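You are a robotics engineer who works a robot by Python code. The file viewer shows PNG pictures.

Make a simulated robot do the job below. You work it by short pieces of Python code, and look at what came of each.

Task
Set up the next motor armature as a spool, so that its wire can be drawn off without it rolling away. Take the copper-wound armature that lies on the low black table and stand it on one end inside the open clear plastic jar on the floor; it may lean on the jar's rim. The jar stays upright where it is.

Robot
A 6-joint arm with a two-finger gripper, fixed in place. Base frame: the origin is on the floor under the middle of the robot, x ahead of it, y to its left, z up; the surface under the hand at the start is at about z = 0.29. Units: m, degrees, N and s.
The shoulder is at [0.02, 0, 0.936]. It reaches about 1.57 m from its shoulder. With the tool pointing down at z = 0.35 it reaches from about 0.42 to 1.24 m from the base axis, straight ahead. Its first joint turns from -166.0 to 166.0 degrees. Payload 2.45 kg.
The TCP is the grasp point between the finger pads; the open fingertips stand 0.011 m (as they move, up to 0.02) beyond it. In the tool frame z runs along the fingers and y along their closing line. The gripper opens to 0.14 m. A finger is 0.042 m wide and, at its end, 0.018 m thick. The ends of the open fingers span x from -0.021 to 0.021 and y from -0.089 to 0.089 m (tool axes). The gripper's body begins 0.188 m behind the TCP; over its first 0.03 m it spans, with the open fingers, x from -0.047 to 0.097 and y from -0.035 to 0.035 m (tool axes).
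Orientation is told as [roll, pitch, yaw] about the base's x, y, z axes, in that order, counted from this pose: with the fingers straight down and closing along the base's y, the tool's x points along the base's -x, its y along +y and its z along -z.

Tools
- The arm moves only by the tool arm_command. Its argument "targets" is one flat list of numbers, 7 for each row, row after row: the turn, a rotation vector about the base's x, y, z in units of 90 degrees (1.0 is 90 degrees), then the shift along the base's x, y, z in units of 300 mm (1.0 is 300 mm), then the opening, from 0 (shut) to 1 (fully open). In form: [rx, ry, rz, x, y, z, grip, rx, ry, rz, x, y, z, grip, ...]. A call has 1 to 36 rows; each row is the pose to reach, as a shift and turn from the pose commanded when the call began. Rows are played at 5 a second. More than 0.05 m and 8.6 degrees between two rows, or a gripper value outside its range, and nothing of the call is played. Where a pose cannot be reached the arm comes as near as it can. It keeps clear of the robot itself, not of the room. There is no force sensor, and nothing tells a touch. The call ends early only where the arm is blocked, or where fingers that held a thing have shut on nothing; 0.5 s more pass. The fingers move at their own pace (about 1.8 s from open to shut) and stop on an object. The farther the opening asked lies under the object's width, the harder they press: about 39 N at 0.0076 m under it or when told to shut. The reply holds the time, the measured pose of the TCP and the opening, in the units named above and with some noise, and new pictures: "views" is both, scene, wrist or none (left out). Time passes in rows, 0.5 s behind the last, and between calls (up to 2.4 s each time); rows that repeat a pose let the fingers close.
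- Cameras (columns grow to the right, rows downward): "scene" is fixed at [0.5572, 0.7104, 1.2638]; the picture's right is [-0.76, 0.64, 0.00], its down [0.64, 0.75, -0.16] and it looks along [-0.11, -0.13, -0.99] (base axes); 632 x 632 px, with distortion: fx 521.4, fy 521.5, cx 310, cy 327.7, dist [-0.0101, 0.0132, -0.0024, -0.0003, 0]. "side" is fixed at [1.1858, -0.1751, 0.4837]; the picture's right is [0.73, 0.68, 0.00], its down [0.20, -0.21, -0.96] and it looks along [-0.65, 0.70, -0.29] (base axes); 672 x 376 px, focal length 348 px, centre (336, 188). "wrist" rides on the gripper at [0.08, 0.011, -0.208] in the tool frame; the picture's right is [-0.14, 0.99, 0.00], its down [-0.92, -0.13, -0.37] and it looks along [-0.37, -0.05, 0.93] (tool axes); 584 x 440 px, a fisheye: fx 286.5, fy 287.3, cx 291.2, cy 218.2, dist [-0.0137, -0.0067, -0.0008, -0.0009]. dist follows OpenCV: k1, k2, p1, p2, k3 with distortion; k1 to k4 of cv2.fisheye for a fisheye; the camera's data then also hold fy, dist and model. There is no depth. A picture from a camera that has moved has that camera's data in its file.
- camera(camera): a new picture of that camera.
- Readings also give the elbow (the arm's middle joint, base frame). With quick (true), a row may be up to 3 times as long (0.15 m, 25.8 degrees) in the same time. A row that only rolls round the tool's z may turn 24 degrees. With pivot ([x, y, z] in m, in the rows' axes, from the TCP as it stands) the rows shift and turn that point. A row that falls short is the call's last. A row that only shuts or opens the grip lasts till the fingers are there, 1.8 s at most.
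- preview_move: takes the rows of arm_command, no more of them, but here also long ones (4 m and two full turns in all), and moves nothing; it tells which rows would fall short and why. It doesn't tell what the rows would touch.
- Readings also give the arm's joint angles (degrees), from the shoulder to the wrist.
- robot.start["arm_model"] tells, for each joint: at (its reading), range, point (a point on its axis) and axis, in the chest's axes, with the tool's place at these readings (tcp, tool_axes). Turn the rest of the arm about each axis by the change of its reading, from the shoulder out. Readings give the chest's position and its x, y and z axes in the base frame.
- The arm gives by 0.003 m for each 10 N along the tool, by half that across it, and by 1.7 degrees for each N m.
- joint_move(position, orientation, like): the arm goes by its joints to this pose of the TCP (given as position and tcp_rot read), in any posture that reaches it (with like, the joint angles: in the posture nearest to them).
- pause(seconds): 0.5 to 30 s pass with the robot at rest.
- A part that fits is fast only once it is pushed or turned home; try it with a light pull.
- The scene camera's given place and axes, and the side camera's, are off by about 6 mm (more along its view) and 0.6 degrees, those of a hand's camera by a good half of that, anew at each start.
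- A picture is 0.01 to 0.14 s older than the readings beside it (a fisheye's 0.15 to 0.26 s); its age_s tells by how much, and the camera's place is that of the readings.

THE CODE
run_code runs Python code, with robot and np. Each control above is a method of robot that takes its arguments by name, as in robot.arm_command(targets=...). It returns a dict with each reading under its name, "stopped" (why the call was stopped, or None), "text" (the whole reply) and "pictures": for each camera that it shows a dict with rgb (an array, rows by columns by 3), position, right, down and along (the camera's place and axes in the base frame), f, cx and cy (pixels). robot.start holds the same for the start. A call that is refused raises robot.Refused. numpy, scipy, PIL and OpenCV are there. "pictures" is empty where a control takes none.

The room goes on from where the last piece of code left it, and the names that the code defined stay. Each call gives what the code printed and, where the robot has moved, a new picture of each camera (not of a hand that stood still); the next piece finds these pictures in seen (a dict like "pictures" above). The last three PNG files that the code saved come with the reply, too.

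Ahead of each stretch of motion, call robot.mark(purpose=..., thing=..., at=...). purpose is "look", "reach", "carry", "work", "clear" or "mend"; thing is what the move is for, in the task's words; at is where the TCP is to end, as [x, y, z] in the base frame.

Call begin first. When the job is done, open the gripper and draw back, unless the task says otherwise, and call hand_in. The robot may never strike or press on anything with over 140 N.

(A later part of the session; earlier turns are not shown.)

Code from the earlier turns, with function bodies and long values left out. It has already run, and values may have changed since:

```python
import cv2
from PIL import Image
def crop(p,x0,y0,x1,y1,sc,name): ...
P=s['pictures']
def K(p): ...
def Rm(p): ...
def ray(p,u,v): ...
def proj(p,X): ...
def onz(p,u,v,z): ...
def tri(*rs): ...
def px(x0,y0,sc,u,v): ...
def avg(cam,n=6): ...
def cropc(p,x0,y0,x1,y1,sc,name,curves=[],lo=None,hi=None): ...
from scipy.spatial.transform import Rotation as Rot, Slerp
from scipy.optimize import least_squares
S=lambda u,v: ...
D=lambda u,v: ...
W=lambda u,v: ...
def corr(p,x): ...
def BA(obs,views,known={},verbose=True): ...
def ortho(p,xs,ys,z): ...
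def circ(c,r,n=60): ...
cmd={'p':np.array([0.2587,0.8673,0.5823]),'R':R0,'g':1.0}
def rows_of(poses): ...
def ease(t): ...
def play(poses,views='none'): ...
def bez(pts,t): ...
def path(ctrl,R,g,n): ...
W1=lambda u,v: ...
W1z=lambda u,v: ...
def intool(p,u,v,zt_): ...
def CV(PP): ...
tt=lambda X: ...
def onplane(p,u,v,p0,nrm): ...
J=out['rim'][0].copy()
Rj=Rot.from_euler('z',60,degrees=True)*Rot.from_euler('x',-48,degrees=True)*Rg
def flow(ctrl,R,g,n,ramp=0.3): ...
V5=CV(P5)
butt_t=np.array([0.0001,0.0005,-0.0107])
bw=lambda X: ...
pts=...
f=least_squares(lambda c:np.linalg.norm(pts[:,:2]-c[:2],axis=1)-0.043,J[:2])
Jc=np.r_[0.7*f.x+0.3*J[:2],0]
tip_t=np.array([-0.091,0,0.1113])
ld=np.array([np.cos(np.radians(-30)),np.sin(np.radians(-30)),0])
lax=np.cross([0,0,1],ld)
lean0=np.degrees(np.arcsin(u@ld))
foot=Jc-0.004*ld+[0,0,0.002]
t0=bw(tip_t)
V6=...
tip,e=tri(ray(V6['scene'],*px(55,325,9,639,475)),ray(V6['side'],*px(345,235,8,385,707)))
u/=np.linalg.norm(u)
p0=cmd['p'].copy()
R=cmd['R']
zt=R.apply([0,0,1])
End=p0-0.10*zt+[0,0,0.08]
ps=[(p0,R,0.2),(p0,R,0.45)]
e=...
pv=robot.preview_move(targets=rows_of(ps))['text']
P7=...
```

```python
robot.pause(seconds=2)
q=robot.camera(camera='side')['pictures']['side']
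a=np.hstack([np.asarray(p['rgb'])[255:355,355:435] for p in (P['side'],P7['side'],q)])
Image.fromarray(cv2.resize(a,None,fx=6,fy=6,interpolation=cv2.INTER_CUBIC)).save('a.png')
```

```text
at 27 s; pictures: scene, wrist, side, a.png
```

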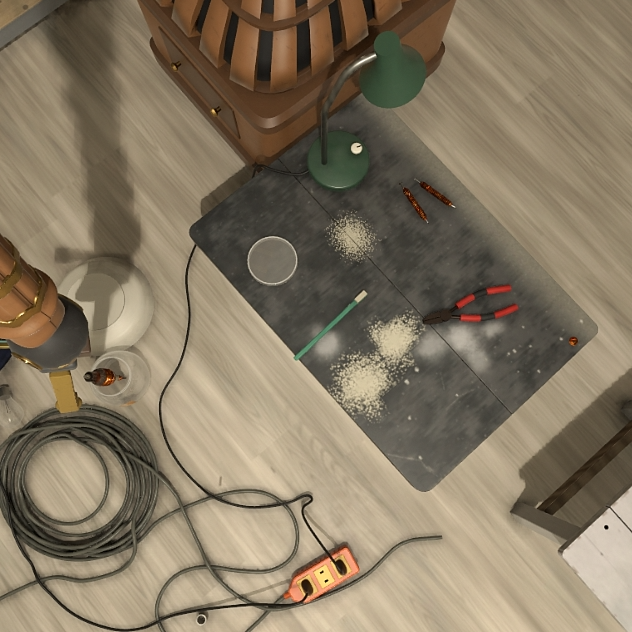

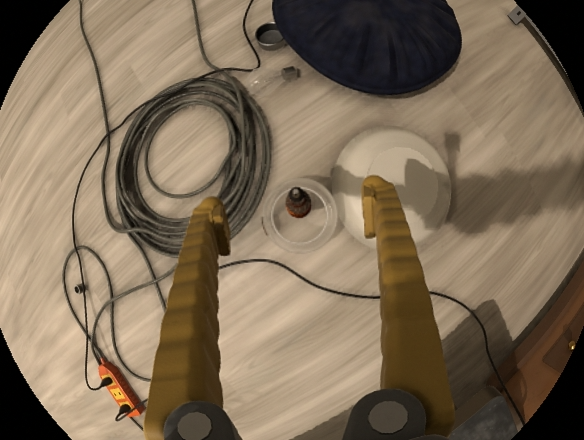

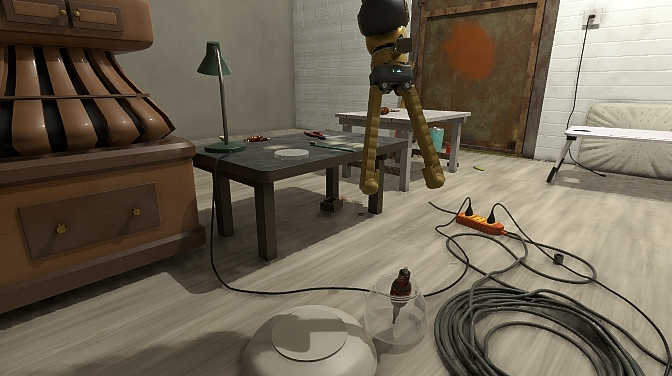

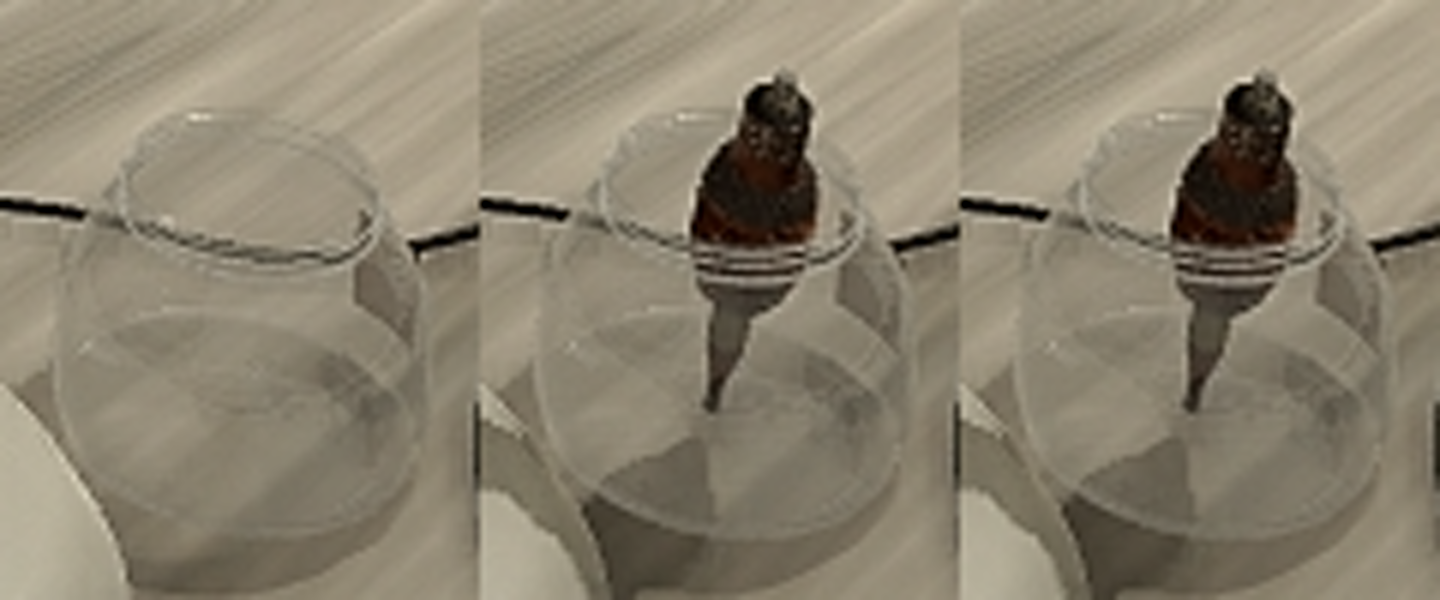

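Request:
hand_in()

```text
Handed in.
```

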